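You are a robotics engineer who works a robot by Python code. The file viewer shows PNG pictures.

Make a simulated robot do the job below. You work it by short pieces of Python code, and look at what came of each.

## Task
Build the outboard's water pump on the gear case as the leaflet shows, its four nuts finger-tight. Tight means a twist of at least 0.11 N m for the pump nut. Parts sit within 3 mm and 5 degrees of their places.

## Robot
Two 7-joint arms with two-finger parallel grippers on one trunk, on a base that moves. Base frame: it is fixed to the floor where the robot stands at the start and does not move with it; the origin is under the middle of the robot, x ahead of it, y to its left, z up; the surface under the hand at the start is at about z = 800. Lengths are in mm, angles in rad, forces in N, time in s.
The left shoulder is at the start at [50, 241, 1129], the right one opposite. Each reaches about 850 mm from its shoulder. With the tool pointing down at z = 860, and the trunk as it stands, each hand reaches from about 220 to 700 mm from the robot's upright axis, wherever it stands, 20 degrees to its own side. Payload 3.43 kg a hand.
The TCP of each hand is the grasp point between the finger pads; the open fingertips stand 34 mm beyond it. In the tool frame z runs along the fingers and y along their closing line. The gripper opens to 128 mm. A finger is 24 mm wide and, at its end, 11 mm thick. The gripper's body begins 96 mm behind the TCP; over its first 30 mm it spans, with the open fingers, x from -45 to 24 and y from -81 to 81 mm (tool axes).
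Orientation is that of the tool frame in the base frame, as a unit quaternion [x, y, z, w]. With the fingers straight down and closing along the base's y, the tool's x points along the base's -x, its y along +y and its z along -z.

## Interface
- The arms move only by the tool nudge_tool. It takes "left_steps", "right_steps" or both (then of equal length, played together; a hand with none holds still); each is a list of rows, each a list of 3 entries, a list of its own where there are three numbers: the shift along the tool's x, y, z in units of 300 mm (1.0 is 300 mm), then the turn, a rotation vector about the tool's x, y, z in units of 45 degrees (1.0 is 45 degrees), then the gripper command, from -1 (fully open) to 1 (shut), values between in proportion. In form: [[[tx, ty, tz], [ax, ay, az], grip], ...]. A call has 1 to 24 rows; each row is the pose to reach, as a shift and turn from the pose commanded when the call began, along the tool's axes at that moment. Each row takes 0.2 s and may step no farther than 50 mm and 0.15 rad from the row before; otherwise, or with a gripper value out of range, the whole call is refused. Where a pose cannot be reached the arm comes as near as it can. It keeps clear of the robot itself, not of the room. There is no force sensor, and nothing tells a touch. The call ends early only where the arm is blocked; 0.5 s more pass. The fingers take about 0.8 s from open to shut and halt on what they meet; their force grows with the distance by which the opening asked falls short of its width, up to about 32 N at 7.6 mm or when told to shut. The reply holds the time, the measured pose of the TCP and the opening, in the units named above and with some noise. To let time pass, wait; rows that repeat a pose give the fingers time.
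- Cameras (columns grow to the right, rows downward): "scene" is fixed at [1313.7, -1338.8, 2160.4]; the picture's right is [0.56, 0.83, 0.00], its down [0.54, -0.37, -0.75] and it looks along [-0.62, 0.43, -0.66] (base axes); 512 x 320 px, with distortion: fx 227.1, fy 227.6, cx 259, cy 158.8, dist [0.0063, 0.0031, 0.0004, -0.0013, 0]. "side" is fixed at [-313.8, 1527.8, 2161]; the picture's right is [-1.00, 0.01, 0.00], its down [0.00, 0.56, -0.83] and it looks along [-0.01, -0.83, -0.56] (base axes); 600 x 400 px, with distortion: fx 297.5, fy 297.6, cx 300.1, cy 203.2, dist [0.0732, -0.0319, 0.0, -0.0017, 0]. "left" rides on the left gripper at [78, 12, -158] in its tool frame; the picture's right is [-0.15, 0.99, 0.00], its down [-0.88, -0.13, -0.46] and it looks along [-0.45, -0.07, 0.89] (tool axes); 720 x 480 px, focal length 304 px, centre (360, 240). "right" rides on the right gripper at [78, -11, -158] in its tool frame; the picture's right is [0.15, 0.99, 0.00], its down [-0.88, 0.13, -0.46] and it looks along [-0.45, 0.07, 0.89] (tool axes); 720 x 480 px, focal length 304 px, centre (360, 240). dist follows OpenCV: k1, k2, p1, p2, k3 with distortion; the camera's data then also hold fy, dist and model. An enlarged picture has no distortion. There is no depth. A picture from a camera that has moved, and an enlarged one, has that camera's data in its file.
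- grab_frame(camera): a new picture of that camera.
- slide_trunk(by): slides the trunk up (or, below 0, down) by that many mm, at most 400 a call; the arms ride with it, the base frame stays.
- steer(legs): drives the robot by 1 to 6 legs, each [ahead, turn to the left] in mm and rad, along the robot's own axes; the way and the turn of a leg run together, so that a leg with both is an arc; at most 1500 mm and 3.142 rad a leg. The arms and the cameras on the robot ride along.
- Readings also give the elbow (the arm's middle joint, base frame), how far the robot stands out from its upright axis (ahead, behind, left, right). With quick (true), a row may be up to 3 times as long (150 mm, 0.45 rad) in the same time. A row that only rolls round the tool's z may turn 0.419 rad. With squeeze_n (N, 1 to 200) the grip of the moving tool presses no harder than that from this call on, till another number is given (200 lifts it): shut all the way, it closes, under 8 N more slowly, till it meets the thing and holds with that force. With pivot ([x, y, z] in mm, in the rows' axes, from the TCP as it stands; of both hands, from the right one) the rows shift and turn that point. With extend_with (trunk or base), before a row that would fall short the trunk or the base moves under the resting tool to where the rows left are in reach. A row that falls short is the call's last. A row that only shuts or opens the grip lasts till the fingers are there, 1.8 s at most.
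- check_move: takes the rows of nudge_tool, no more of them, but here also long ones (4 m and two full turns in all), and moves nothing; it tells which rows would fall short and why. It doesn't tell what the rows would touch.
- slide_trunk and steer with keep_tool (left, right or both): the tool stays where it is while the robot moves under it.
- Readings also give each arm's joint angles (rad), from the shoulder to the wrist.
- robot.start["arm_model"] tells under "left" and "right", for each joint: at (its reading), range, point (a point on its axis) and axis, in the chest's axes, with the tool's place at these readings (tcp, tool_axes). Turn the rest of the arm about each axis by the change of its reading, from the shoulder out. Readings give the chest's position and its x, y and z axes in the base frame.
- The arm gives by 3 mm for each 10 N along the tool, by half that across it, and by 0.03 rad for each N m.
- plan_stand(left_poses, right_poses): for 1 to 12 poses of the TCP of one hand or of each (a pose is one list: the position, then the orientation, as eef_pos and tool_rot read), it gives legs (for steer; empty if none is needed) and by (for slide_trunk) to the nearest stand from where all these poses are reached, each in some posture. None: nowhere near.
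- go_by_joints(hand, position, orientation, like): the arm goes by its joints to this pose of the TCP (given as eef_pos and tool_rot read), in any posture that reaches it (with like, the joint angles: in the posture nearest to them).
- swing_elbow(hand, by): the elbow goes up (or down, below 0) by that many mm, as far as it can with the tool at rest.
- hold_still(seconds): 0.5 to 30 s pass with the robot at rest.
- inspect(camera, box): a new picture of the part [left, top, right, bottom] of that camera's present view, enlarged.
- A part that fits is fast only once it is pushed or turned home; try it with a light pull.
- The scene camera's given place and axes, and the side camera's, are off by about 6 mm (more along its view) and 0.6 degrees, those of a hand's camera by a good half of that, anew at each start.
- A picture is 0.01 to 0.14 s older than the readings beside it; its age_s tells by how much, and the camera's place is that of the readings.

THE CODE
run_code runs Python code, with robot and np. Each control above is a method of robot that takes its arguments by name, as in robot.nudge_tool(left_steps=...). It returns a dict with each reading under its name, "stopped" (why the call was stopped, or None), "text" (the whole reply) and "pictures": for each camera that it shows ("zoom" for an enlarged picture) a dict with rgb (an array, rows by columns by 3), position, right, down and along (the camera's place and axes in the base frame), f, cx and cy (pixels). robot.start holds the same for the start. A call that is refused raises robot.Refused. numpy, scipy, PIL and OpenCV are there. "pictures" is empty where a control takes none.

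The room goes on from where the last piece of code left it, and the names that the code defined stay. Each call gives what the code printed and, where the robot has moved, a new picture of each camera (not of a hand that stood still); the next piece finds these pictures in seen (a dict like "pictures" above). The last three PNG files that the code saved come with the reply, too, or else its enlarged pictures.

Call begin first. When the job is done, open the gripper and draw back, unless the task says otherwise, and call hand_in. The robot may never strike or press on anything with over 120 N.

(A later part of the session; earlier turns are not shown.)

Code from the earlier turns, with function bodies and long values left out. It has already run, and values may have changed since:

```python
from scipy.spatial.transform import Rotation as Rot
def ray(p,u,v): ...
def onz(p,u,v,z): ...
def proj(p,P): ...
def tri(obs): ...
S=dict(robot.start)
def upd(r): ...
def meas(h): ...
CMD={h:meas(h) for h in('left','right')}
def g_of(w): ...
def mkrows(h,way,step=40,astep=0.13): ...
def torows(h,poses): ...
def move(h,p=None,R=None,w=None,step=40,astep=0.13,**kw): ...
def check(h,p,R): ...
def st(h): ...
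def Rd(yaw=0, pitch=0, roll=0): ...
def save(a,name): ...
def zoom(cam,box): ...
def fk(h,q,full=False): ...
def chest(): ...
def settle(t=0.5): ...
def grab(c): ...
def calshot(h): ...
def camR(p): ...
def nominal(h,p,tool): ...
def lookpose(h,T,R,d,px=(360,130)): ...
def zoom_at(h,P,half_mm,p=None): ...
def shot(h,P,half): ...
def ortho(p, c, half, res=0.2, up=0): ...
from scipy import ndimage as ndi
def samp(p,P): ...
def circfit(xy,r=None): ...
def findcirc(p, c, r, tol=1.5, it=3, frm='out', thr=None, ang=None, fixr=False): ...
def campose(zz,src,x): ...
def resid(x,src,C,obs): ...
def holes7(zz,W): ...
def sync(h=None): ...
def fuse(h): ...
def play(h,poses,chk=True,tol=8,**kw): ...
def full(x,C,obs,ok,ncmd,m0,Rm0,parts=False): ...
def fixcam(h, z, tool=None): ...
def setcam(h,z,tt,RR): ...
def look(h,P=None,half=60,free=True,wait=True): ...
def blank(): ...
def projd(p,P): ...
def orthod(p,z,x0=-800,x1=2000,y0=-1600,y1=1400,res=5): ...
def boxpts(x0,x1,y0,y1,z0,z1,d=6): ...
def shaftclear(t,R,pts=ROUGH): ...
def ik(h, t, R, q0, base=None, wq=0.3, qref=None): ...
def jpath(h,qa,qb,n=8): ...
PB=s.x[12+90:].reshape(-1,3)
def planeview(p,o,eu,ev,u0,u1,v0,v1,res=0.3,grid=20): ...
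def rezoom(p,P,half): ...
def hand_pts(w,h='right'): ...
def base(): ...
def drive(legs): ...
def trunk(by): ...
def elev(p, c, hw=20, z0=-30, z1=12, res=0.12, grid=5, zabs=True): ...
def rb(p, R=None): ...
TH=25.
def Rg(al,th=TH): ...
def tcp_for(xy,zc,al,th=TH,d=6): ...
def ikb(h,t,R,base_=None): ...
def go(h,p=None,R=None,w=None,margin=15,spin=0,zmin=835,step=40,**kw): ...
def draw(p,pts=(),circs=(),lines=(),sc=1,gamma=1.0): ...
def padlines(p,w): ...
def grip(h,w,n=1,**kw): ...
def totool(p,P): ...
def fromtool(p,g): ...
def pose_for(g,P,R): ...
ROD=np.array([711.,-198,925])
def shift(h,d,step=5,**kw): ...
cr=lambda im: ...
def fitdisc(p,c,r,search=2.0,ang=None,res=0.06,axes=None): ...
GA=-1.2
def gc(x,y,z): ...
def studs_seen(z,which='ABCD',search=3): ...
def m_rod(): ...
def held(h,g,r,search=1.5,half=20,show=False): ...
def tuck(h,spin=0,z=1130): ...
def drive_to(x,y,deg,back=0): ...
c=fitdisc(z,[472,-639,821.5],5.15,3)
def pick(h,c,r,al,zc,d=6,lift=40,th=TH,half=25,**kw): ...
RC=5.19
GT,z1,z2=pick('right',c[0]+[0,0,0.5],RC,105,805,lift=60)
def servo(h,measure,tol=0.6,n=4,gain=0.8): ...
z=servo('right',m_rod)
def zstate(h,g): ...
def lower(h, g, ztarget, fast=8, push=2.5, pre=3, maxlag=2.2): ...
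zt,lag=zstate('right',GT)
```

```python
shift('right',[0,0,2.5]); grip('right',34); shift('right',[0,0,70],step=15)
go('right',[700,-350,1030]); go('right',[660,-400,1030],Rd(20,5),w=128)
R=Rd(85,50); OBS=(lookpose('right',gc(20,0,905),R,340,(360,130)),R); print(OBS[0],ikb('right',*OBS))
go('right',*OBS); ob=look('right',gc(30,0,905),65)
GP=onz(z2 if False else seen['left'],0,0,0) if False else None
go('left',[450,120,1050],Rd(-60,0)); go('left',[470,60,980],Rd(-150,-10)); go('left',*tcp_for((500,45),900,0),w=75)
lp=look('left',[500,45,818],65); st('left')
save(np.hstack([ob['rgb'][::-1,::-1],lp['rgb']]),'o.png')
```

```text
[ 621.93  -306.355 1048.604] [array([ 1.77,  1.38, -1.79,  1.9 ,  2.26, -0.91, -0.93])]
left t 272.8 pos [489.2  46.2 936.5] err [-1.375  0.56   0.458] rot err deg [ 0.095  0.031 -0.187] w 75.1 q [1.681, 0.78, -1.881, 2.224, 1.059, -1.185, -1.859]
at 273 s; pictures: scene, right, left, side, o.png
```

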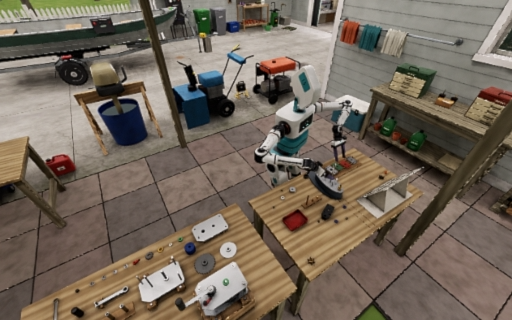

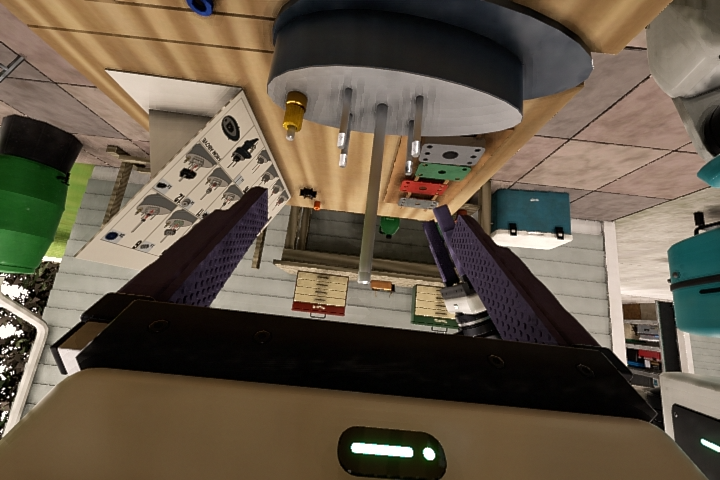

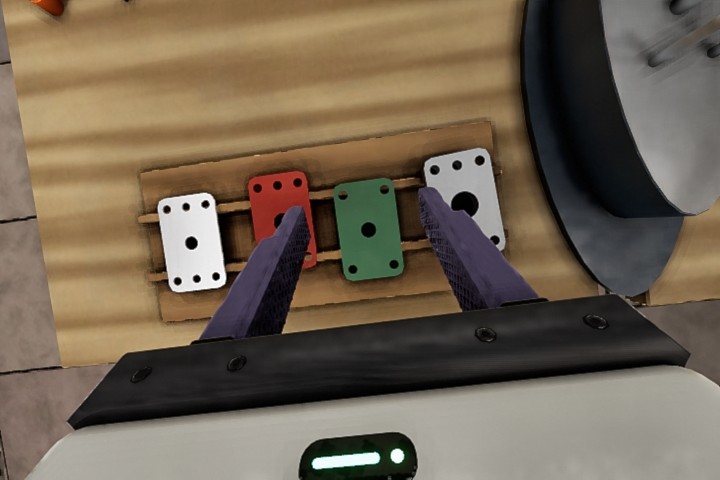

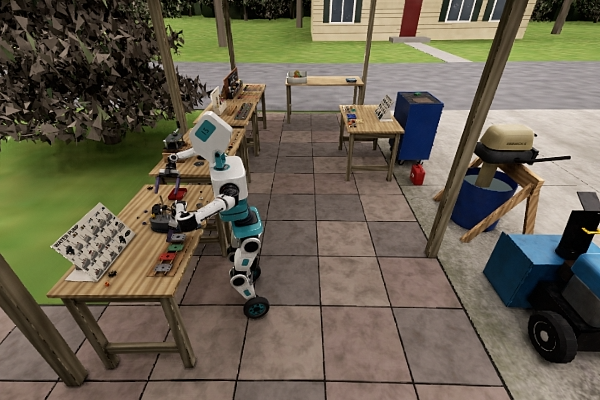

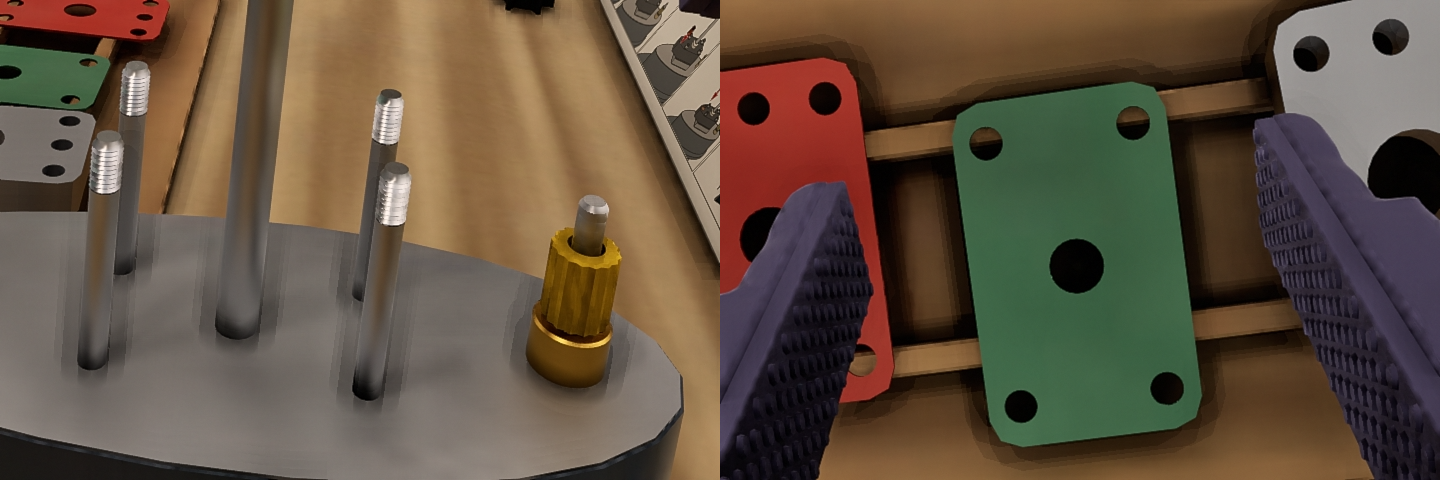

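```python
H4=np.array([(36,20),(36,-20),(-36,20),(-36,-20)],float)
def platefit(z,c,yaw,rh=4.5,search=3,holes=H4):
    # hole pattern -> centre (with height from the scale) and turn
    Z=Rot.from_euler('z',yaw,degrees=True); P=[];Q=[]
    for hx,hy in holes:
        f=fitdisc(z,np.array(c)+Z.apply([hx,hy,0]),rh,search)
        cc,r,res=findcirc(z,f[0],rh,0.5,frm='max',fixr=True)
        if f[2]>2.5: P.append(cc if res<0.08 else f[0]); Q.append((hx,hy))
    P=np.array(P); Q=np.array(Q); a=P[:,0]+1j*P[:,1]; b=Q[:,0]+1j*Q[:,1]
    k=((a-a.mean())*np.conj(b-b.mean())).sum()/(abs(b-b.mean())**2).sum(); c0=a.mean()-k*b.mean(); res=abs(a-c0-k*b).max()
    cen=z['position']+(np.array([c0.real,c0.imag,c[2]])-z['position'])/abs(k)
    return cen,np.degrees(np.angle(k)),len(P),round(float(res),2)
go('right',CMD['right'][0]+[0,-60,10])
c0=onz(lp,1076-720,266,818.5); cen,yaw,n,res=platefit(lp,c0,-2); print(cen,yaw,n,res,findcirc(lp,cen,7.5,1.2))
save(planeview(lp,cen,Rot.from_euler('z',yaw,degrees=True).apply([0,-1.,0]),Rot.from_euler('z',yaw,degrees=True).apply([-1.,0,0]),-70,70,-55,55,0.2,10),'o.png')
```

```text
[493.146  46.678 818.523] -0.7896583430437224 4 0.02 (array([493.119,  46.661, 818.523]), np.float64(7.370043815436032), np.float64(0.04648130877056733))
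at 274 s; pictures: scene, right, side, o.png
```

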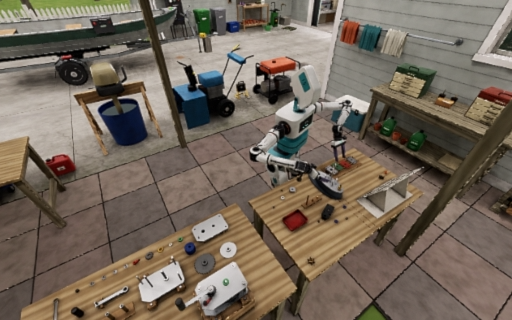

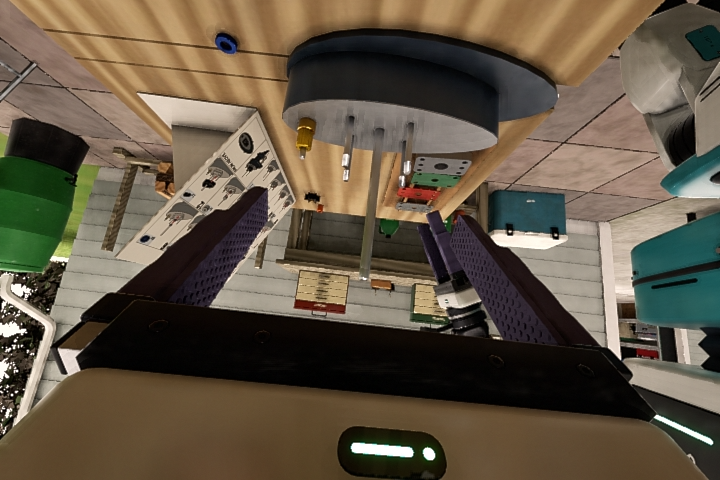

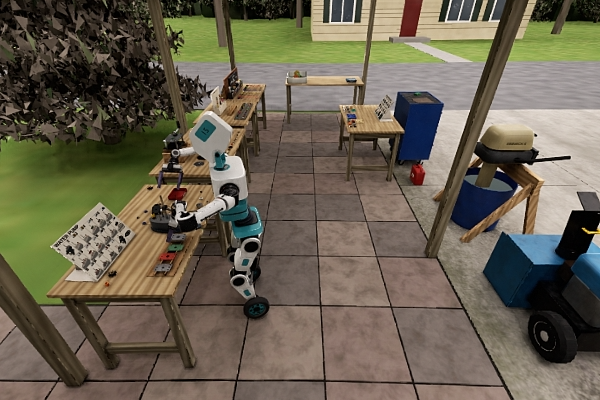

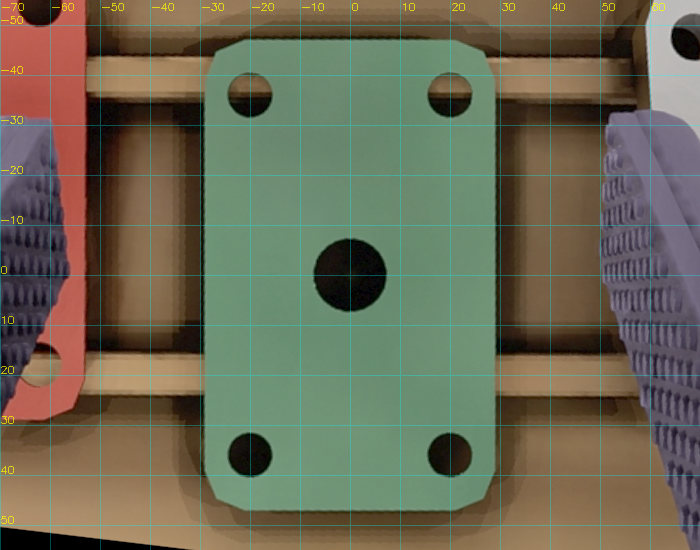

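```python
def plate_in_tool(z,cen,yaw): return totool(z,cen), z['tool'][1].inv()*Rot.from_euler('z',yaw,degrees=True)
def plate_pred(z,PT):
    Rw=z['tool'][1]*PT[1]; return fromtool(z,PT[0]), np.degrees(np.arctan2(*Rw.as_matrix()[[1,0],0]))
def pick_plate(cen,yaw,zc,d=4,w=68,lift=50):
    h='left'; go(h,*tcp_for(cen,zc+28,yaw,d=d),w=w,zmin=820)
    z=look(h,cen,55); cen2,yaw2,n,res=platefit(z,cen,yaw); print('before',cen2,yaw2,n,res)
    move(h,*tcp_for(cen2,zc+(z['tool'][0]-CMD[h][0])[2]*0,yaw2,d=d),step=6); settle(); st(h)
    grip(h,0); z1=look(h,cen2,55,free=False); c1,y1,n,res=platefit(z1,cen2,yaw2); print('gripped',S[h+'_gripper_width'],c1,y1,n,res); PT=plate_in_tool(z1,c1,y1)
    shift(h,[0,0,lift],step=8); z2=look(h,c1+[0,0,lift],55); c2,y2,n,res=platefit(z2,*plate_pred(z2,PT)); PT2=plate_in_tool(z2,c2,y2); print('lifted',S[h+'_gripper_width'],c2,y2,n,res,'in tool',PT2[0],'moved',PT2[0]-PT[0])
    return PT2,z2
PT,z2=pick_plate(cen,yaw,812.5)
```

```text
before [492.612  47.234 818.616] -0.7547776958372117 4 0.02
left t 277.2 pos [485.2  48.  848.6] err [0.081 0.667 0.214] rot err deg [ 0.286  0.04  -0.004] w 68.1 q [1.482, 0.749, -1.979, 2.142, 0.791, -1.086, -1.789]
gripped 57.0 [492.792  47.576 818.432] -0.809702557952586 4 0.02
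lifted 57.0 [492.722  47.854 867.811] -0.7925913739729871 4 0.06 in tool [-5.706 -0.128 30.419] moved [ 0.032  0.004 -0.191]
at 281 s; pictures: scene, left, side, 598_zoom.png, 605_zoom.png, 610_zoom.png
```

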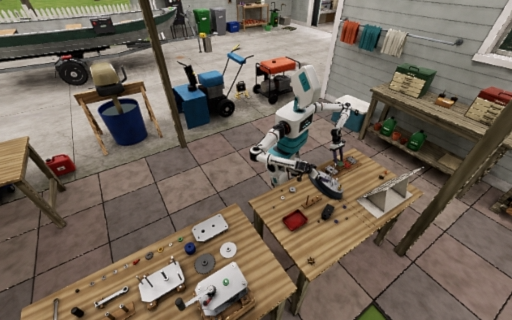

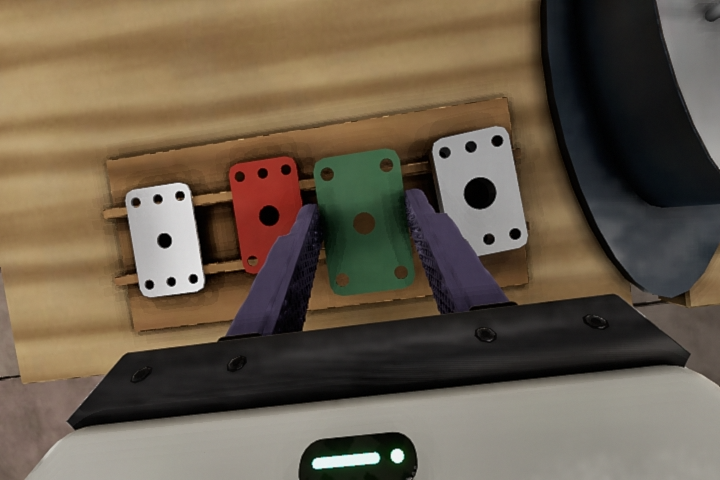

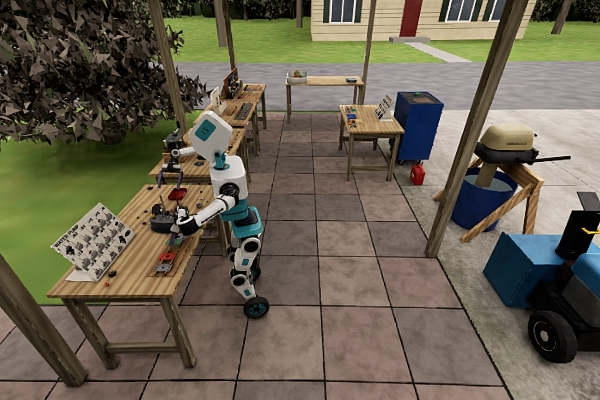

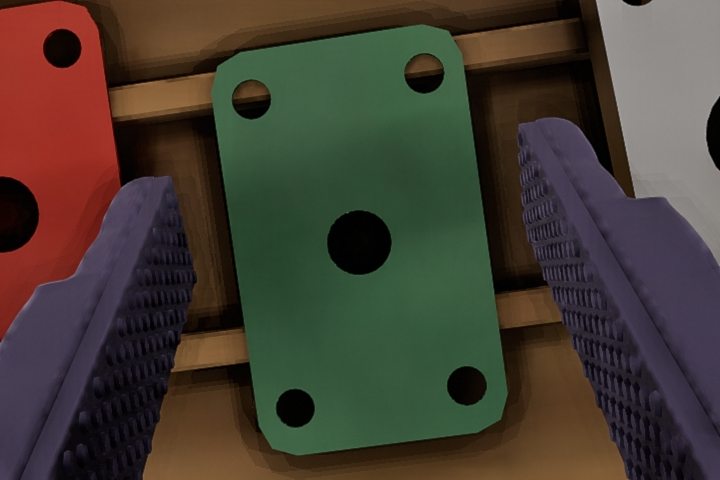

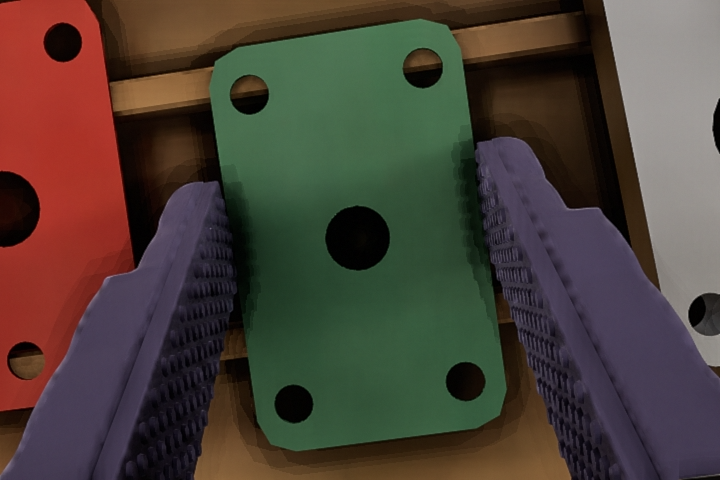

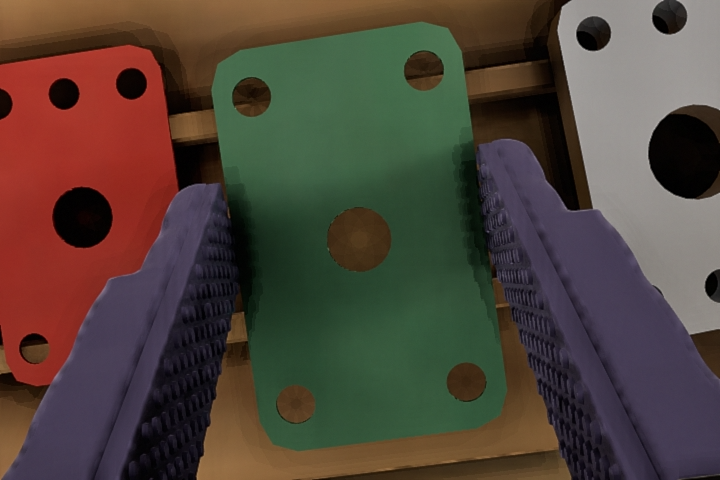

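```python
def plate_pose(PT,P,yaw):
    R=Rot.from_euler('z',yaw,degrees=True)*PT[1].inv(); return np.array(P,float)-R.apply(PT[0]),R
def m_shaft(h,g,r):
    def m():
        z=look(h,fromtool({'tool':CMD[h]},g),20); c=fitdisc(z,fromtool(z,g),r,1.2); rc=fitdisc(z,[*c[0][:2],1065],4.45,2.5); print(c[1:],rc[1:],c[0],'shaft',rc[0]); z['c']=c[0]; z['rc']=rc[0]
        return rc[0]-c[0],z
    return m
go('left',*plate_pose(PT,[540,-20,1000],GA)); go('left',*plate_pose(PT,[580,-80,1095],GA))
go('left',*plate_pose(PT,gc(0,0,1095),GA)); go('left',*plate_pose(PT,gc(0,0,1072),GA),margin=5,step=8)
z=servo('left',m_shaft('left',PT[0],7.37)); st('left')
ob=look('right',gc(0,0,1070),60,wait=False)
save(np.hstack([draw(z,circs=[(z['rc'],4.45),(z['c'],7.37)],gamma=0.7)[:,120:600],ob['rgb'][::-1,::-1]]),'o.png')
```

```text
(18.4, 4.2) (9.1, 2.5) [ 618.714 -196.256 1072.076] shaft [ 618.354 -196.076 1065.   ]
  off [-0.36   0.18  -7.076]
left t 286.5 pos [ 610.8 -196.1 1101.1] err [-0.551 -0.229 -0.933] rot err deg [ 0.01   0.01  -0.033] w 56.7 q [1.923, -0.096, -1.607, 1.368, 1.529, -1.4, -1.957]
at 286 s; pictures: scene, left, side, o.png
```

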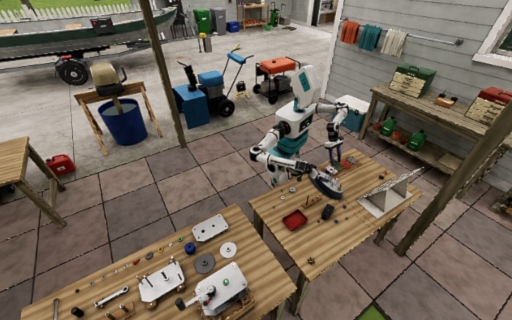

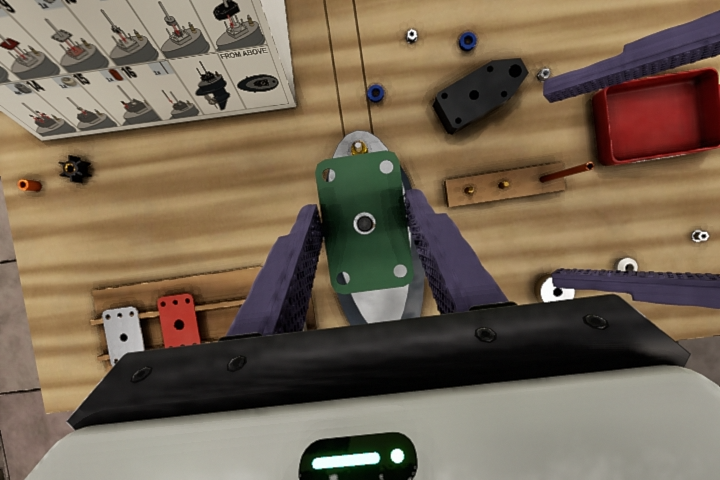

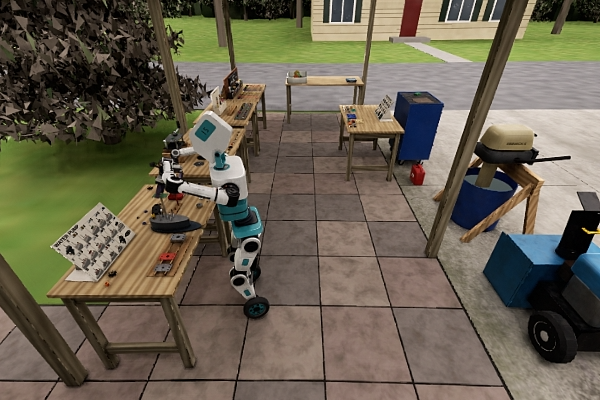

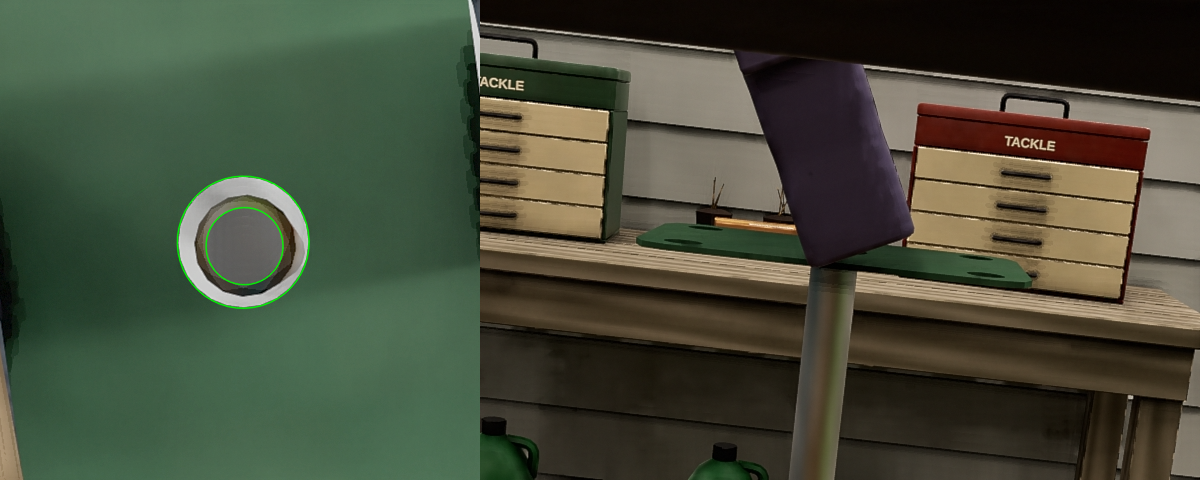

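```python
def m_studs(h,PT,thick=0):
    z=look(h,fromtool({'tool':CMD[h]},PT[0]),50); cen,yaw,n,res=platefit(z,*plate_pred(z,PT),search=1.0)
    Z=Rot.from_euler('z',yaw,degrees=True); P=[];Q=[]
    for hx,hy in H4:
        q=cen+Z.apply([hx,hy,0]); f=fitdisc(z,[q[0],q[1],940],3.0,2.0); P.append(f[0]); Q.append(q); print('   hole',(hx,hy),(f[0]-q)[:2],f[1:])
    P=np.array(P);Q=np.array(Q); a=P[:,0]+1j*P[:,1]; b=Q[:,0]+1j*Q[:,1]; k=((a-a.mean())*np.conj(b-b.mean())).sum()/(abs(b-b.mean())**2).sum()
    print('  plate',cen,round(yaw,2),n,res,'moved in tool',totool(z,cen)-PT[0],'off',(P-Q).mean(0),'turn %.2f'%np.degrees(np.angle(k)),'scale %.4f'%abs(k))
    z['circs']=[(p,3.0) for p in P]+[(q,4.5) for q in Q]
    return (P-Q).mean(0),np.degrees(np.angle(k)),z
shift('left',[-0.2,0.1,-20],step=4); zstate('left',PT[0])
shift('left',[0,0,945.5-fromtool({'tool':CMD['left']},PT[0])[2]],step=10)
d,a,z=m_studs('left',PT)
ob=look('right',gc(0,0,935),55,wait=False)
save(np.hstack([draw(z,circs=z['circs'],gamma=0.7)[:,120:600],ob['rgb'][::-1,::-1]]),'o.png')
```

```text
part z 1051.8 tool-cmd [ 0.218  1.034 -0.205] w 56.7
   hole (np.float64(36.0), np.float64(20.0)) [-1.38  0.36] (11.8, 4.2)
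   hole (np.float64(36.0), np.float64(-20.0)) [-1.02  0.6 ] (15.5, 5.2)
   hole (np.float64(-36.0), np.float64(20.0)) [-0.78  0.24] (7.9, 2.3)
   hole (np.float64(-36.0), np.float64(-20.0)) [-0.66 -0.06] (21.6, 5.2)
  plate [ 619.021 -196.46   940.696] -1.46 3 0.04 moved in tool [-1.879  0.001  4.369] off [-0.96   0.285 -0.696] turn 0.31 scale 0.9950
at 292 s; pictures: scene, left, side, o.png
```

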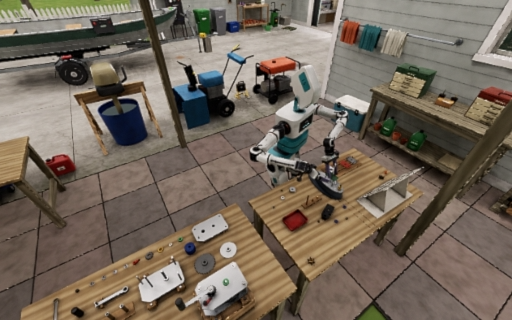

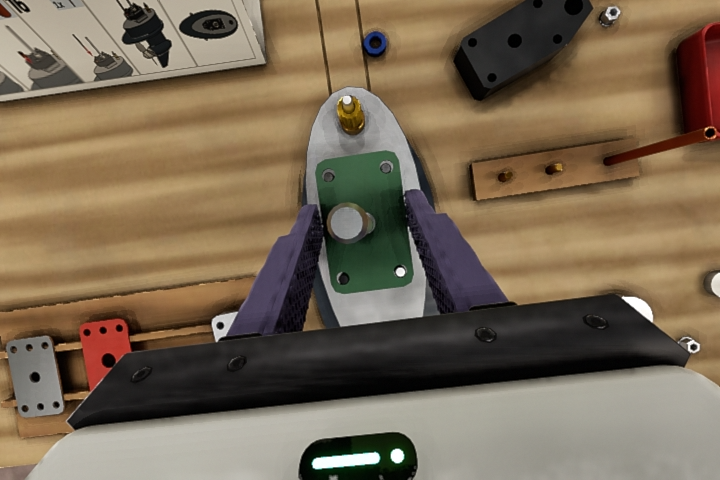

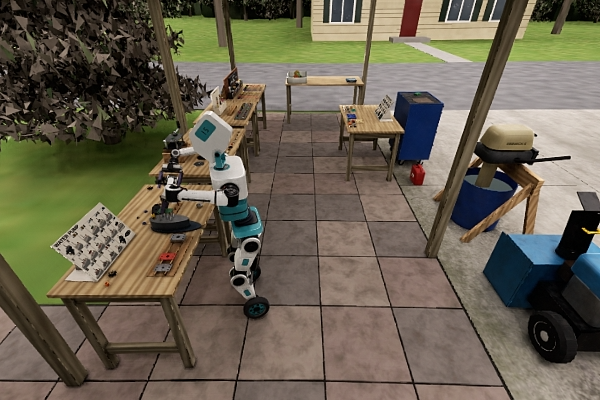

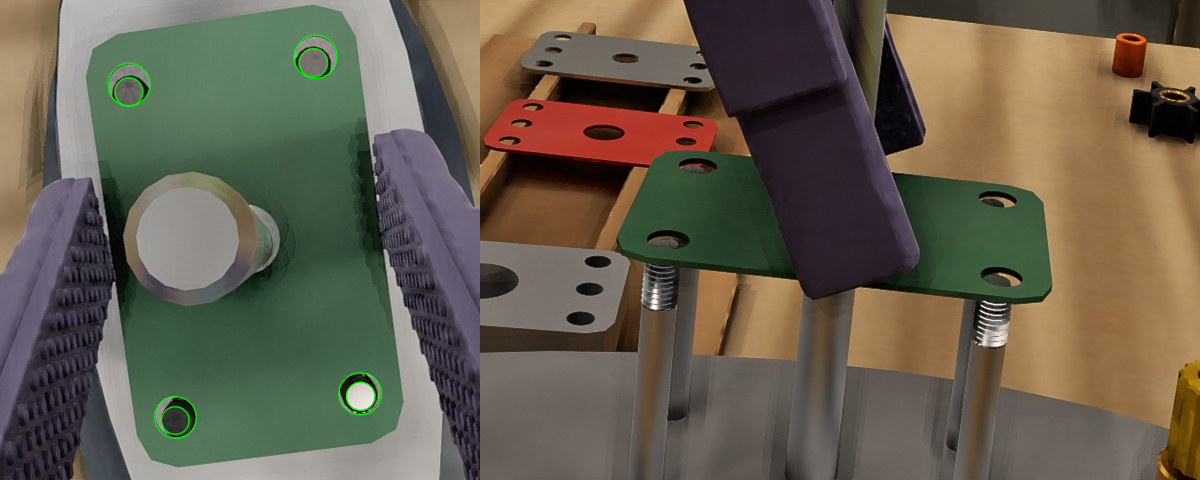

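```python
def m_studs(h,PT):
    z=look(h,fromtool({'tool':CMD[h]},PT[0]),50); cen,yaw=plate_pred(z,PT)
    Z=Rot.from_euler('z',yaw,degrees=True); P=[];Q=[];Hs=[]
    for hx,hy in H4:
        q=cen+Z.apply([hx,hy,0]); f=fitdisc(z,[q[0],q[1],940],3.0,2.0); P.append(f[0]); Q.append(q); Hs.append(fitdisc(z,q,4.5,0.6)[0]-q)
    P=np.array(P);Q=np.array(Q); a=P[:,0]+1j*P[:,1]; b=Q[:,0]+1j*Q[:,1]; k=((a-a.mean())*np.conj(b-b.mean())).sum()/(abs(b-b.mean())**2).sum()
    print('  plate',cen,round(yaw,2),'studs-holes',np.round((P-Q)[:,:2],1).tolist(),'holes vs grip',np.round(np.array(Hs)[:,:2],1).tolist(),'off',(P-Q).mean(0),'turn %.2f'%np.degrees(np.angle(k)),'scale %.4f'%abs(k),'stud centre',P.mean(0))
    z['circs']=[(p,3.0) for p in P]+[(q,4.5) for q in Q]
    return (P-Q).mean(0),np.degrees(np.angle(k)),z
def adjust(h,g,d,a):
    p,R=CMD[h]; c=R.apply(g)+p; R2=Rot.from_euler('z',a,degrees=True)*R
    return move(h,c+[d[0],d[1],0]-R2.apply(g),R2,chk=False)
for i in range(3):
    d,a,z=m_studs('left',PT)
    if np.linalg.norm(d[:2])<0.5 and abs(a)<0.35: break
    adjust('left',PT[0],0.8*d,0.8*a)
save(draw(z,circs=z['circs'],gamma=0.7)[:,120:600],'o.png')
```

```text
plate [ 618.993 -196.477  945.537] -1.24 studs-holes [[-1.3, 0.1], [-1.1, 0.3], [-0.6, 0.3], [-0.7, -0.1]] holes vs grip [[-0.6, -0.6], [-0.6, 0.2], [0.6, -0.6], [0.6, 0.6]] off [-0.93   0.165 -5.537] turn 0.07 scale 0.9948 stud centre [ 618.063 -196.312  940.   ]
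  plate [ 618.74  -195.701  945.421] -1.25 studs-holes [[-0.6, -0.6], [-0.4, -0.4], [0.0, -0.4], [0.1, -0.7]] holes vs grip [[-0.6, -0.6], [-0.6, 0.3], [0.6, -0.6], [0.6, 0.4]] off [-0.24  -0.525 -5.421] turn 0.09 scale 0.9944 stud centre [ 618.5   -196.226  940.   ]
  plate [ 618.367 -196.38   944.818] -1.3 studs-holes [[-0.1, 0.2], [0.1, 0.7], [0.4, 0.2], [0.7, 0.2]] holes vs grip [[-0.6, -0.6], [-0.6, 0.2], [0.6, -0.6], [0.6, 0.5]] off [ 0.27   0.33  -4.818] turn 0.24 scale 0.9928 stud centre [ 618.637 -196.05   940.   ]
at 294 s; pictures: scene, side, o.png
```

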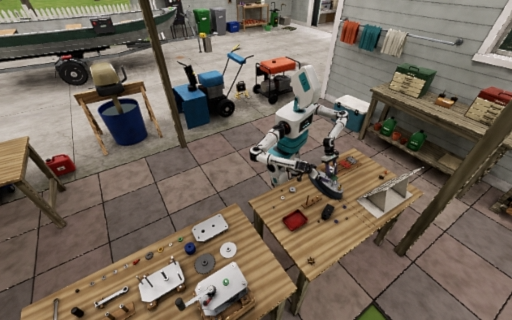

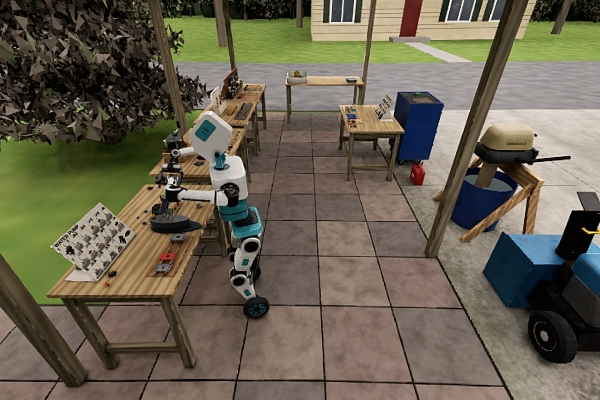

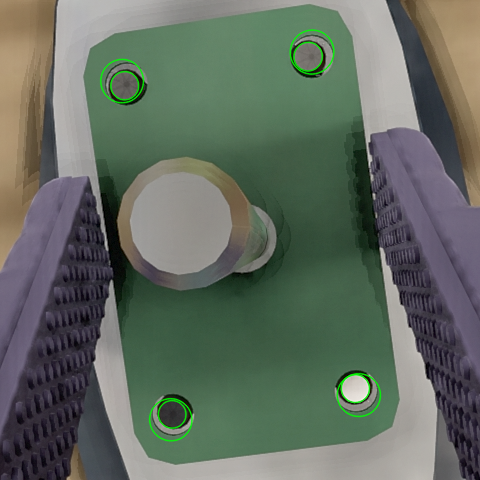

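```python
def edgefit(z,cen,yaw,hx=47,hy=29,tol=2.5,ys=(-15,-10,-5,0,5,10,15),xs=(-38,-34,-30,26,30,34,38)):
    Z=Rot.from_euler('z',yaw,degrees=True); out={}
    def edge(p0,n):
        s_=np.arange(-tol,tol,0.05); I=ndi.gaussian_filter1d(samp(z,cen+Z.apply(np.array(p0)+s_[:,None]*np.array(n))),3,axis=0,mode='nearest'); return s_[np.linalg.norm(np.gradient(I,axis=0),axis=1).argmax()]
    f=np.median([edge((hx,y,0),(1,0,0)) for y in ys]); b=np.median([edge((-hx,y,0),(-1,0,0)) for y in ys])
    l=np.median([edge((x,hy,0),(0,1,0)) for x in xs]); r=np.median([edge((x,-hy,0),(0,-1,0)) for x in xs])
    kx=1+(f+b)/2/hx; ky=1+(l+r)/2/hy; H=z['position'][2]-cen[2]
    return dict(f=round(f,2),b=round(b,2),l=round(l,2),r=round(r,2),dz_len=round(H*(1-1/kx),2),dz_wid=round(H*(1-1/ky),2))
print('at lift',edgefit(z2,*plate_pred(z2,PT)))
print('now',edgefit(z,*plate_pred(z,PT)))
ob=look('right',gc(0,-29,940),30,wait=False)
t,R=z['tool']; M=R.as_matrix()
ex=Rot.from_euler('z',GA,degrees=True).apply([1.,0,0])
save(np.hstack([draw(ob,lines=padlines(z,S['left_gripper_width']),gamma=0.6)[::-1,::-1],planeview(ob,gc(0,-29,0),ex,np.array([0,0,-1.]),-48,48,-970,-922,0.1,5)[:480]]),'o.png')
```

```text
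at lift {'f': np.float64(-0.0), 'b': np.float64(-0.1), 'l': np.float64(-0.05), 'r': np.float64(-0.0), 'dz_len': np.float64(-0.22), 'dz_wid': np.float64(-0.18)}
now {'f': np.float64(-1.05), 'b': np.float64(-1.3), 'l': np.float64(-1.0), 'r': np.float64(-0.4), 'dz_len': np.float64(-5.22), 'dz_wid': np.float64(-5.04)}
at 294 s; pictures: o.png
```

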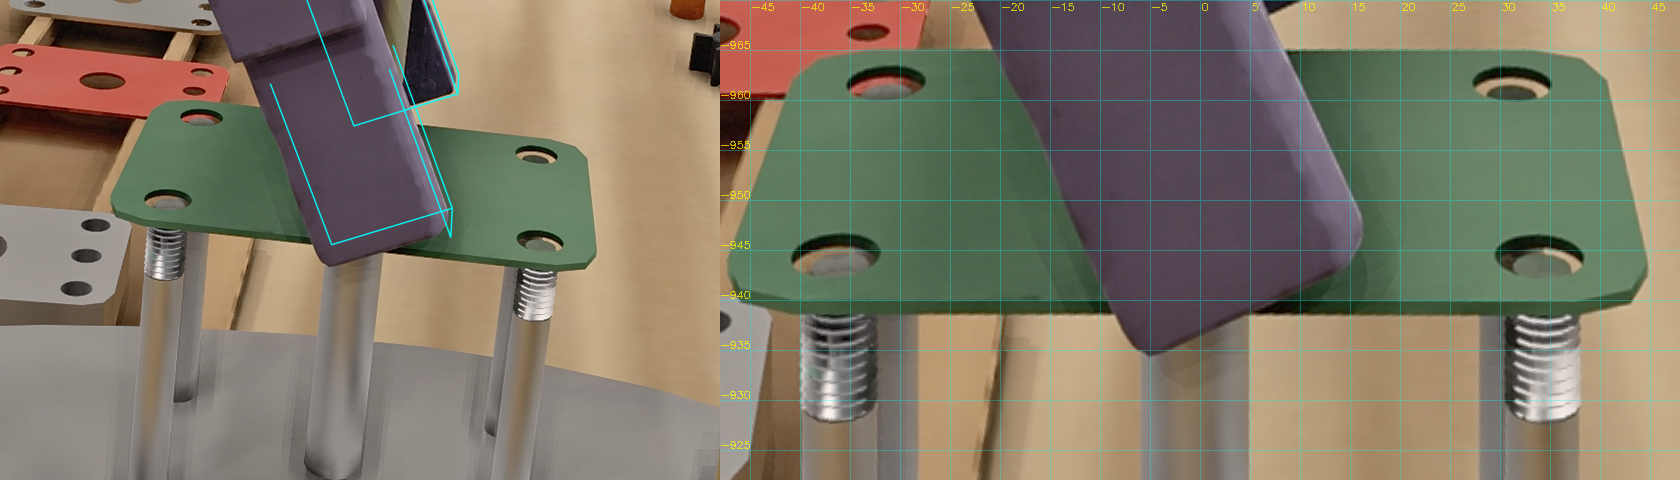

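```python
cen,yaw=plate_pred(z,PT); PT=plate_in_tool(z,cen+[0,0,-5.1],yaw)
shift('left',[0.1,0.1,-8],step=2); zstate('left',PT[0])
z=look('left',fromtool({'tool':CMD['left']},PT[0]),50,free=False,wait=False); e=edgefit(z,*plate_pred(z,PT)); print(e)
assert abs(e['dz_len'])<3
shift('left',[0,0,-40],step=5); zstate('left',PT[0])
z=look('left',fromtool({'tool':CMD['left']},PT[0]),50,free=False,wait=False); e=edgefit(z,*plate_pred(z,PT)); print(e)
ob=look('right',gc(0,-29,890),50,wait=False); ob2=look('right',gc(0,0,1075),40,wait=False)
save(np.hstack([ob['rgb'][::-1,::-1],ob2['rgb'][::-1,::-1]]),'o.png')
```

```text
part z 932.0 tool-cmd [-0.349  0.369 -0.137] w 56.7
{'f': np.float64(0.2), 'b': np.float64(-0.2), 'l': np.float64(-0.05), 'r': np.float64(0.05), 'dz_len': np.float64(-0.0), 'dz_wid': np.float64(-0.0)}
  part z 892.8 tool-cmd [0.088 0.125 0.674] w 57.0
{'f': np.float64(1.85), 'b': np.float64(-1.2), 'l': np.float64(-0.7), 'r': np.float64(0.15), 'dz_len': np.float64(1.43), 'dz_wid': np.float64(-2.0)}
at 298 s; pictures: scene, left, side, o.png
```

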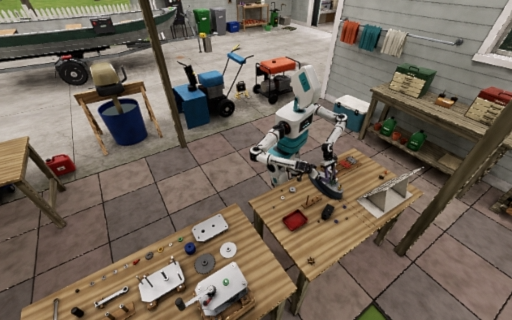

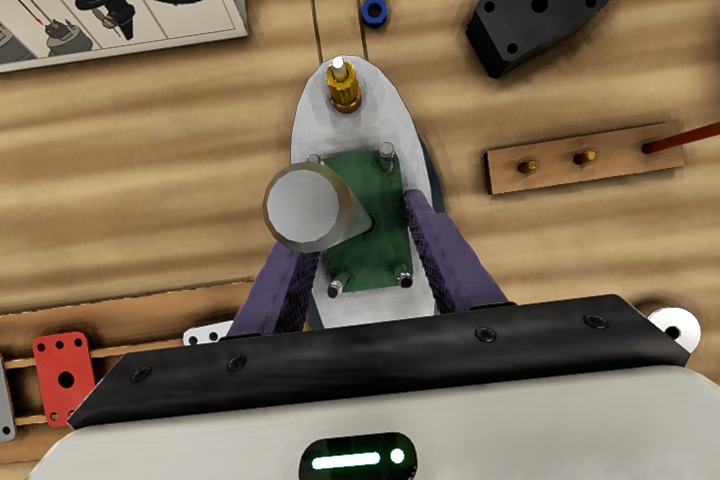

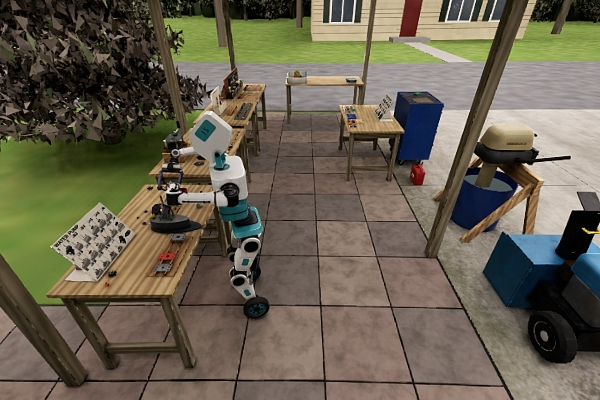

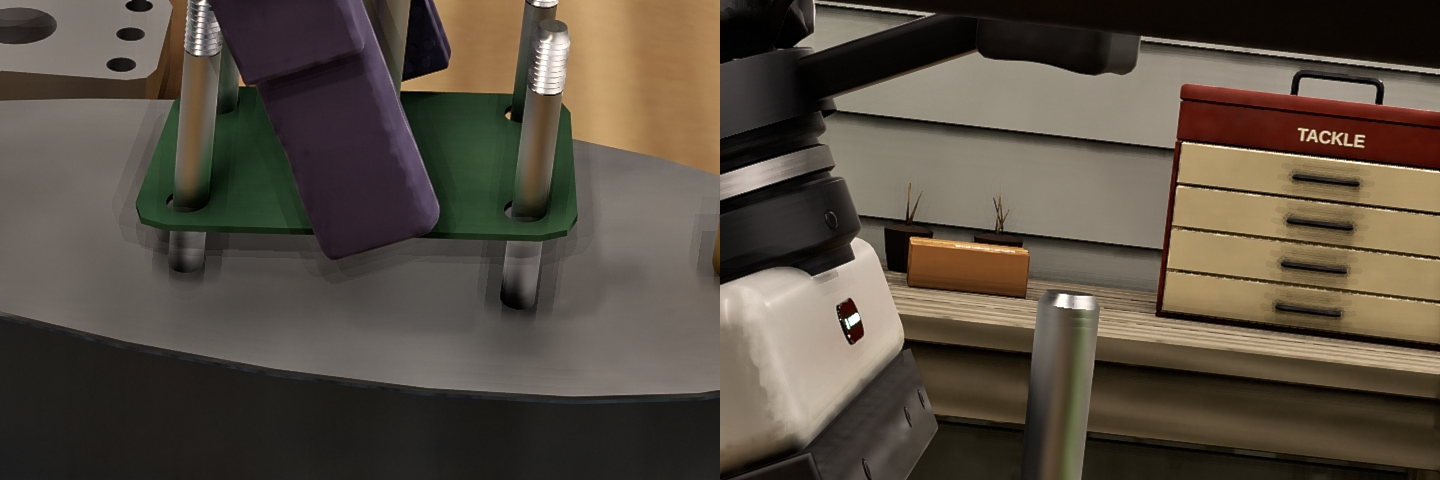

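```python
shift('left',[0,0,-10],step=2); zstate('left',PT[0])
for i in range(3):
    shift('left',[0,0,-2],step=2,chk=False); zt,lag=zstate('left',PT[0])
    if lag>2 or zt<877.5: break
ob=look('right',gc(0,-29,885),45,wait=False)
grip('left',70); shift('left',[0,0,12],step=4)
ob2=look('right',gc(0,-29,885),45)
save(np.hstack([ob['rgb'][::-1,::-1],ob2['rgb'][::-1,::-1]]),'o.png')
```

```text
part z 883.7 tool-cmd [-0.01  -0.346  1.567] w 57.0
  part z 881.5 tool-cmd [-0.517 -0.23   1.361] w 57.0
  part z 879.2 tool-cmd [-0.313 -0.583  1.109] w 57.0
  part z 876.5 tool-cmd [-0.373 -0.115  0.411] w 57.0
at 305 s; pictures: scene, left, side, o.png
```

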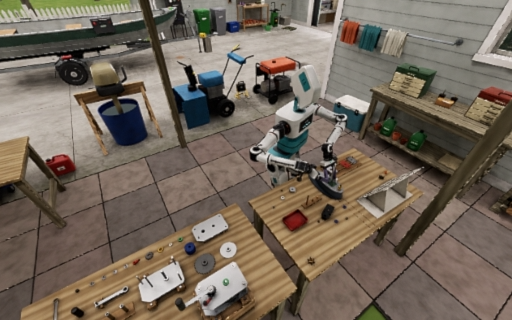

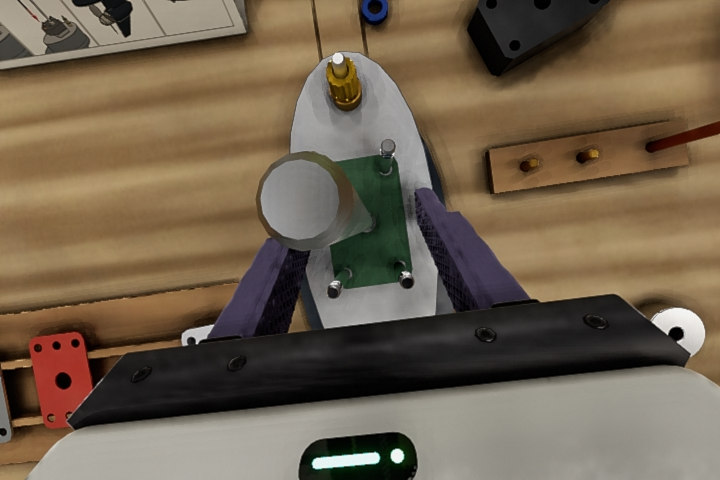

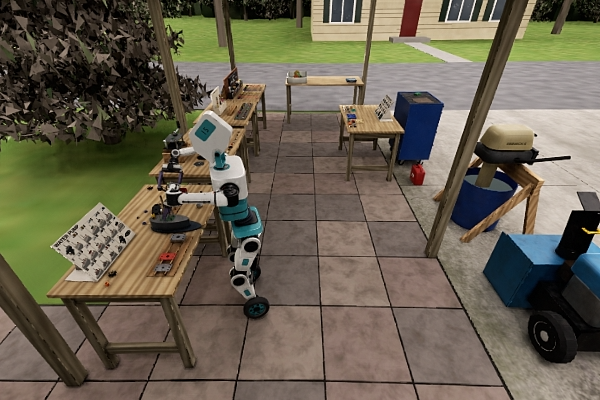

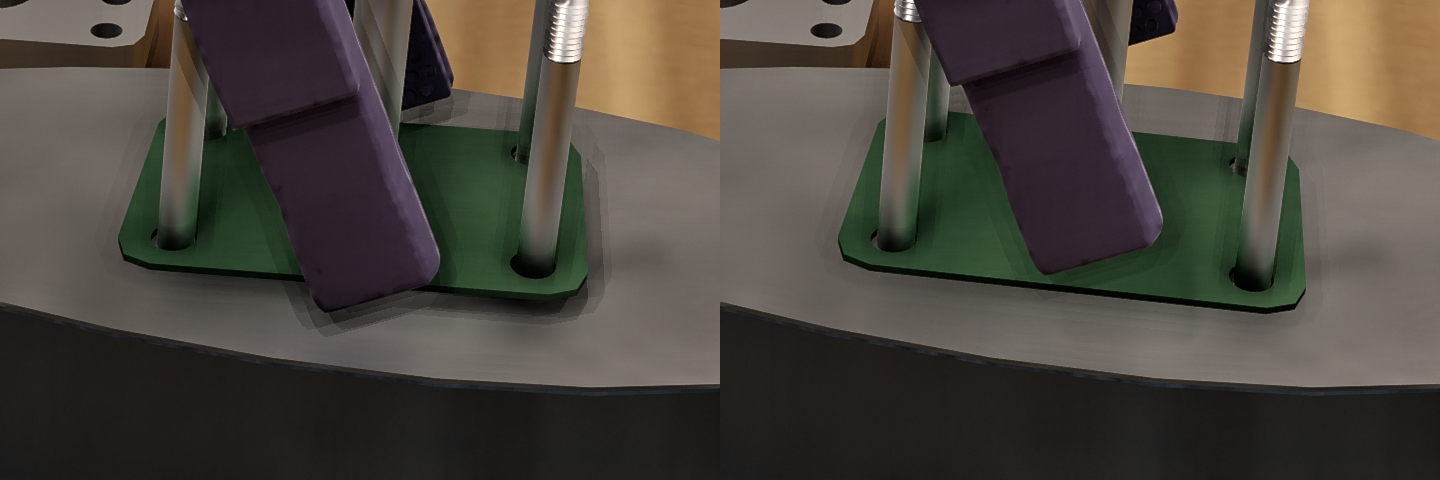

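```python
go('left',CMD['left'][0]+[-30,0,70],margin=10); go('left',CMD['left'][0]+[-70,0,10],margin=10); go('left',[490,-120,990]); go('left',*tcp_for(PB[0],880,2.9,d=6),w=70)
z=look('left',PB[0],60); cen,yaw,n,res=platefit(z,PB[0],2.9); print(cen,yaw,n,res,edgefit(z,cen,yaw))
save(z['rgb'],'o.png')
```

```text
[502.021 -41.637 832.866] 3.033659045360522 4 0.01 {'f': np.float64(0.05), 'b': np.float64(0.05), 'l': np.float64(0.05), 'r': np.float64(0.05), 'dz_len': np.float64(0.27), 'dz_wid': np.float64(0.44)}
at 310 s; pictures: scene, left, side, o.png
```

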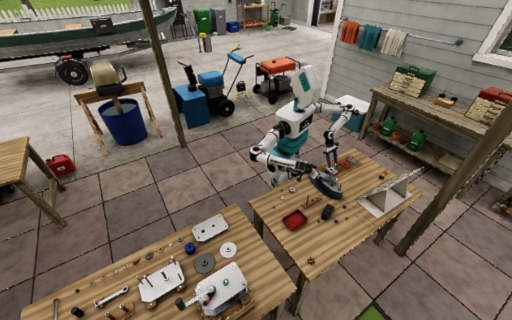

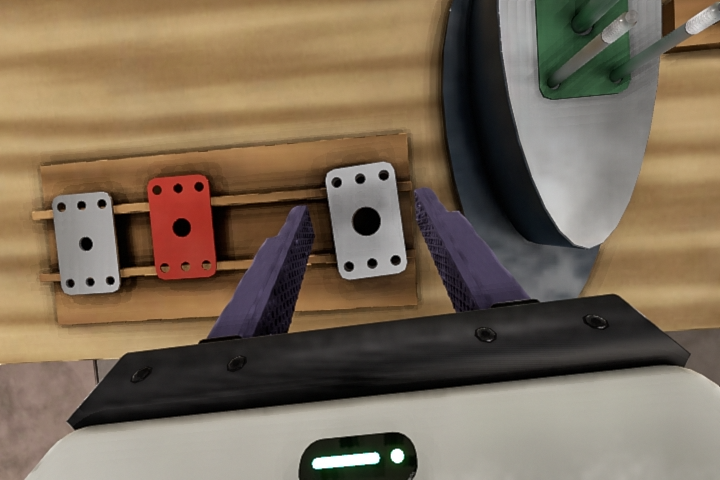

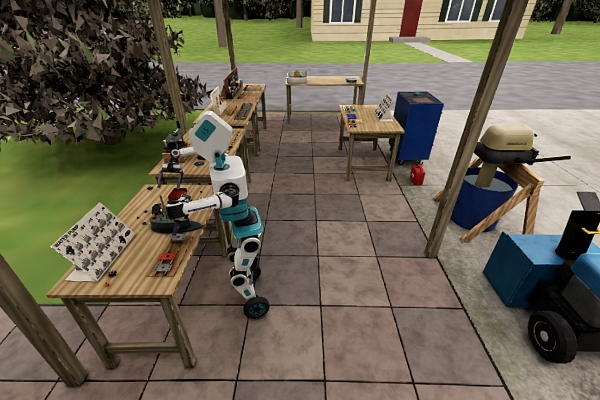

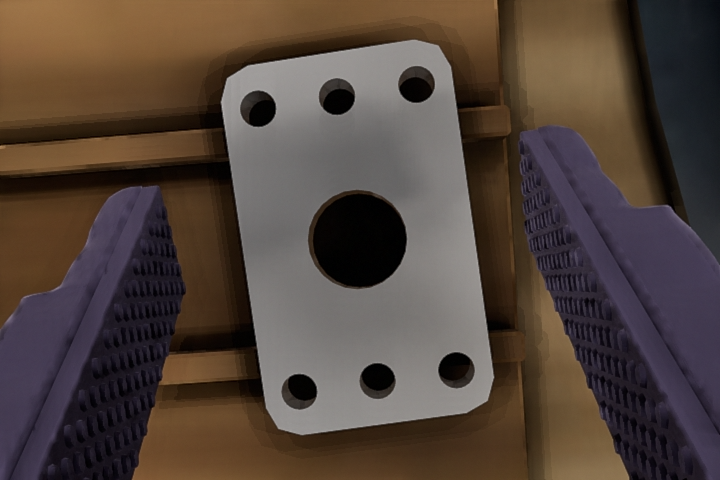

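```python
def slip(h,PT,half=55):
    z=look(h,fromtool({'tool':CMD[h]},PT[0]),half); e=edgefit(z,*plate_pred(z,PT)); print('  slip',{k:float(v) for k,v in e.items()},'w',S[h+'_gripper_width']); return z,e
PT,z2=pick_plate(cen,yaw,818,d=6,w=70)
go('left',*plate_pose(PT,[530,-50,1000],GA),step=25); z,e=slip('left',PT)
go('left',*plate_pose(PT,[570,-90,1110],GA),step=25); z,e=slip('left',PT)
go('left',*plate_pose(PT,gc(-0.4,-0.2,1110),GA),step=25); go('left',*plate_pose(PT,gc(-0.4,-0.2,1087),GA),margin=5,step=8); z,e=slip('left',PT)
z=servo('left',m_shaft('left',PT[0],12.35)); st('left')
ob=look('right',gc(0,0,1070),60,wait=False)
save(np.hstack([draw(z,circs=[(z['rc'],4.45),(z['c'],12.35)],gamma=0.7)[:,120:600],ob['rgb'][::-1,::-1]]),'o.png')
```

```text
before [502.466 -41.39  832.86 ] 3.043986604465823 4 0.01
left t 312.6 pos [491.9 -42.4 854.6] err [-1.087 -0.505  0.714] rot err deg [ 0.044  0.267 -0.097] w 69.8 q [1.593, 0.379, -2.068, 2.075, 0.862, -1.152, -1.431]
gripped 58.0 [502.081 -41.827 832.873] 3.0174657300418595 4 0.01
lifted 58.0 [502.325 -41.078 882.32 ] 2.891254229254602 4 0.0 in tool [-0.134 -0.125 24.323] moved [-0.057  0.009  0.109]
  slip {'f': 0.05, 'b': -0.0, 'l': 0.05, 'r': -0.0, 'dz_len': 0.1, 'dz_wid': 0.17} w 58.0
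  slip {'f': 0.05, 'b': -0.0, 'l': -0.0, 'r': -0.0, 'dz_len': 0.1, 'dz_wid': -0.0} w 58.0
  slip {'f': 0.15, 'b': -0.05, 'l': -0.0, 'r': 0.05, 'dz_len': 0.21, 'dz_wid': 0.17} w 58.0
(12.9, 4.1) (15.2, 7.7) [ 618.113 -195.72  1088.25 ] shaft [ 618.653 -196.02  1065.   ]
  off [  0.54  -0.3  -23.25]
(12.8, 4.1) (14.4, 7.4) [ 618.815 -196.011 1086.839] shaft [ 618.335 -196.131 1065.   ]
  off [ -0.48   -0.12  -21.839]
left t 325.2 pos [ 608.5 -195.4 1107.2] err [-0.147  0.552 -2.309] rot err deg [-0.006  0.042  0.097] w 58.0 q [1.99, -0.098, -1.658, 1.37, 1.606, -1.358, -1.955]
at 325 s; pictures: scene, left, side, o.png
```

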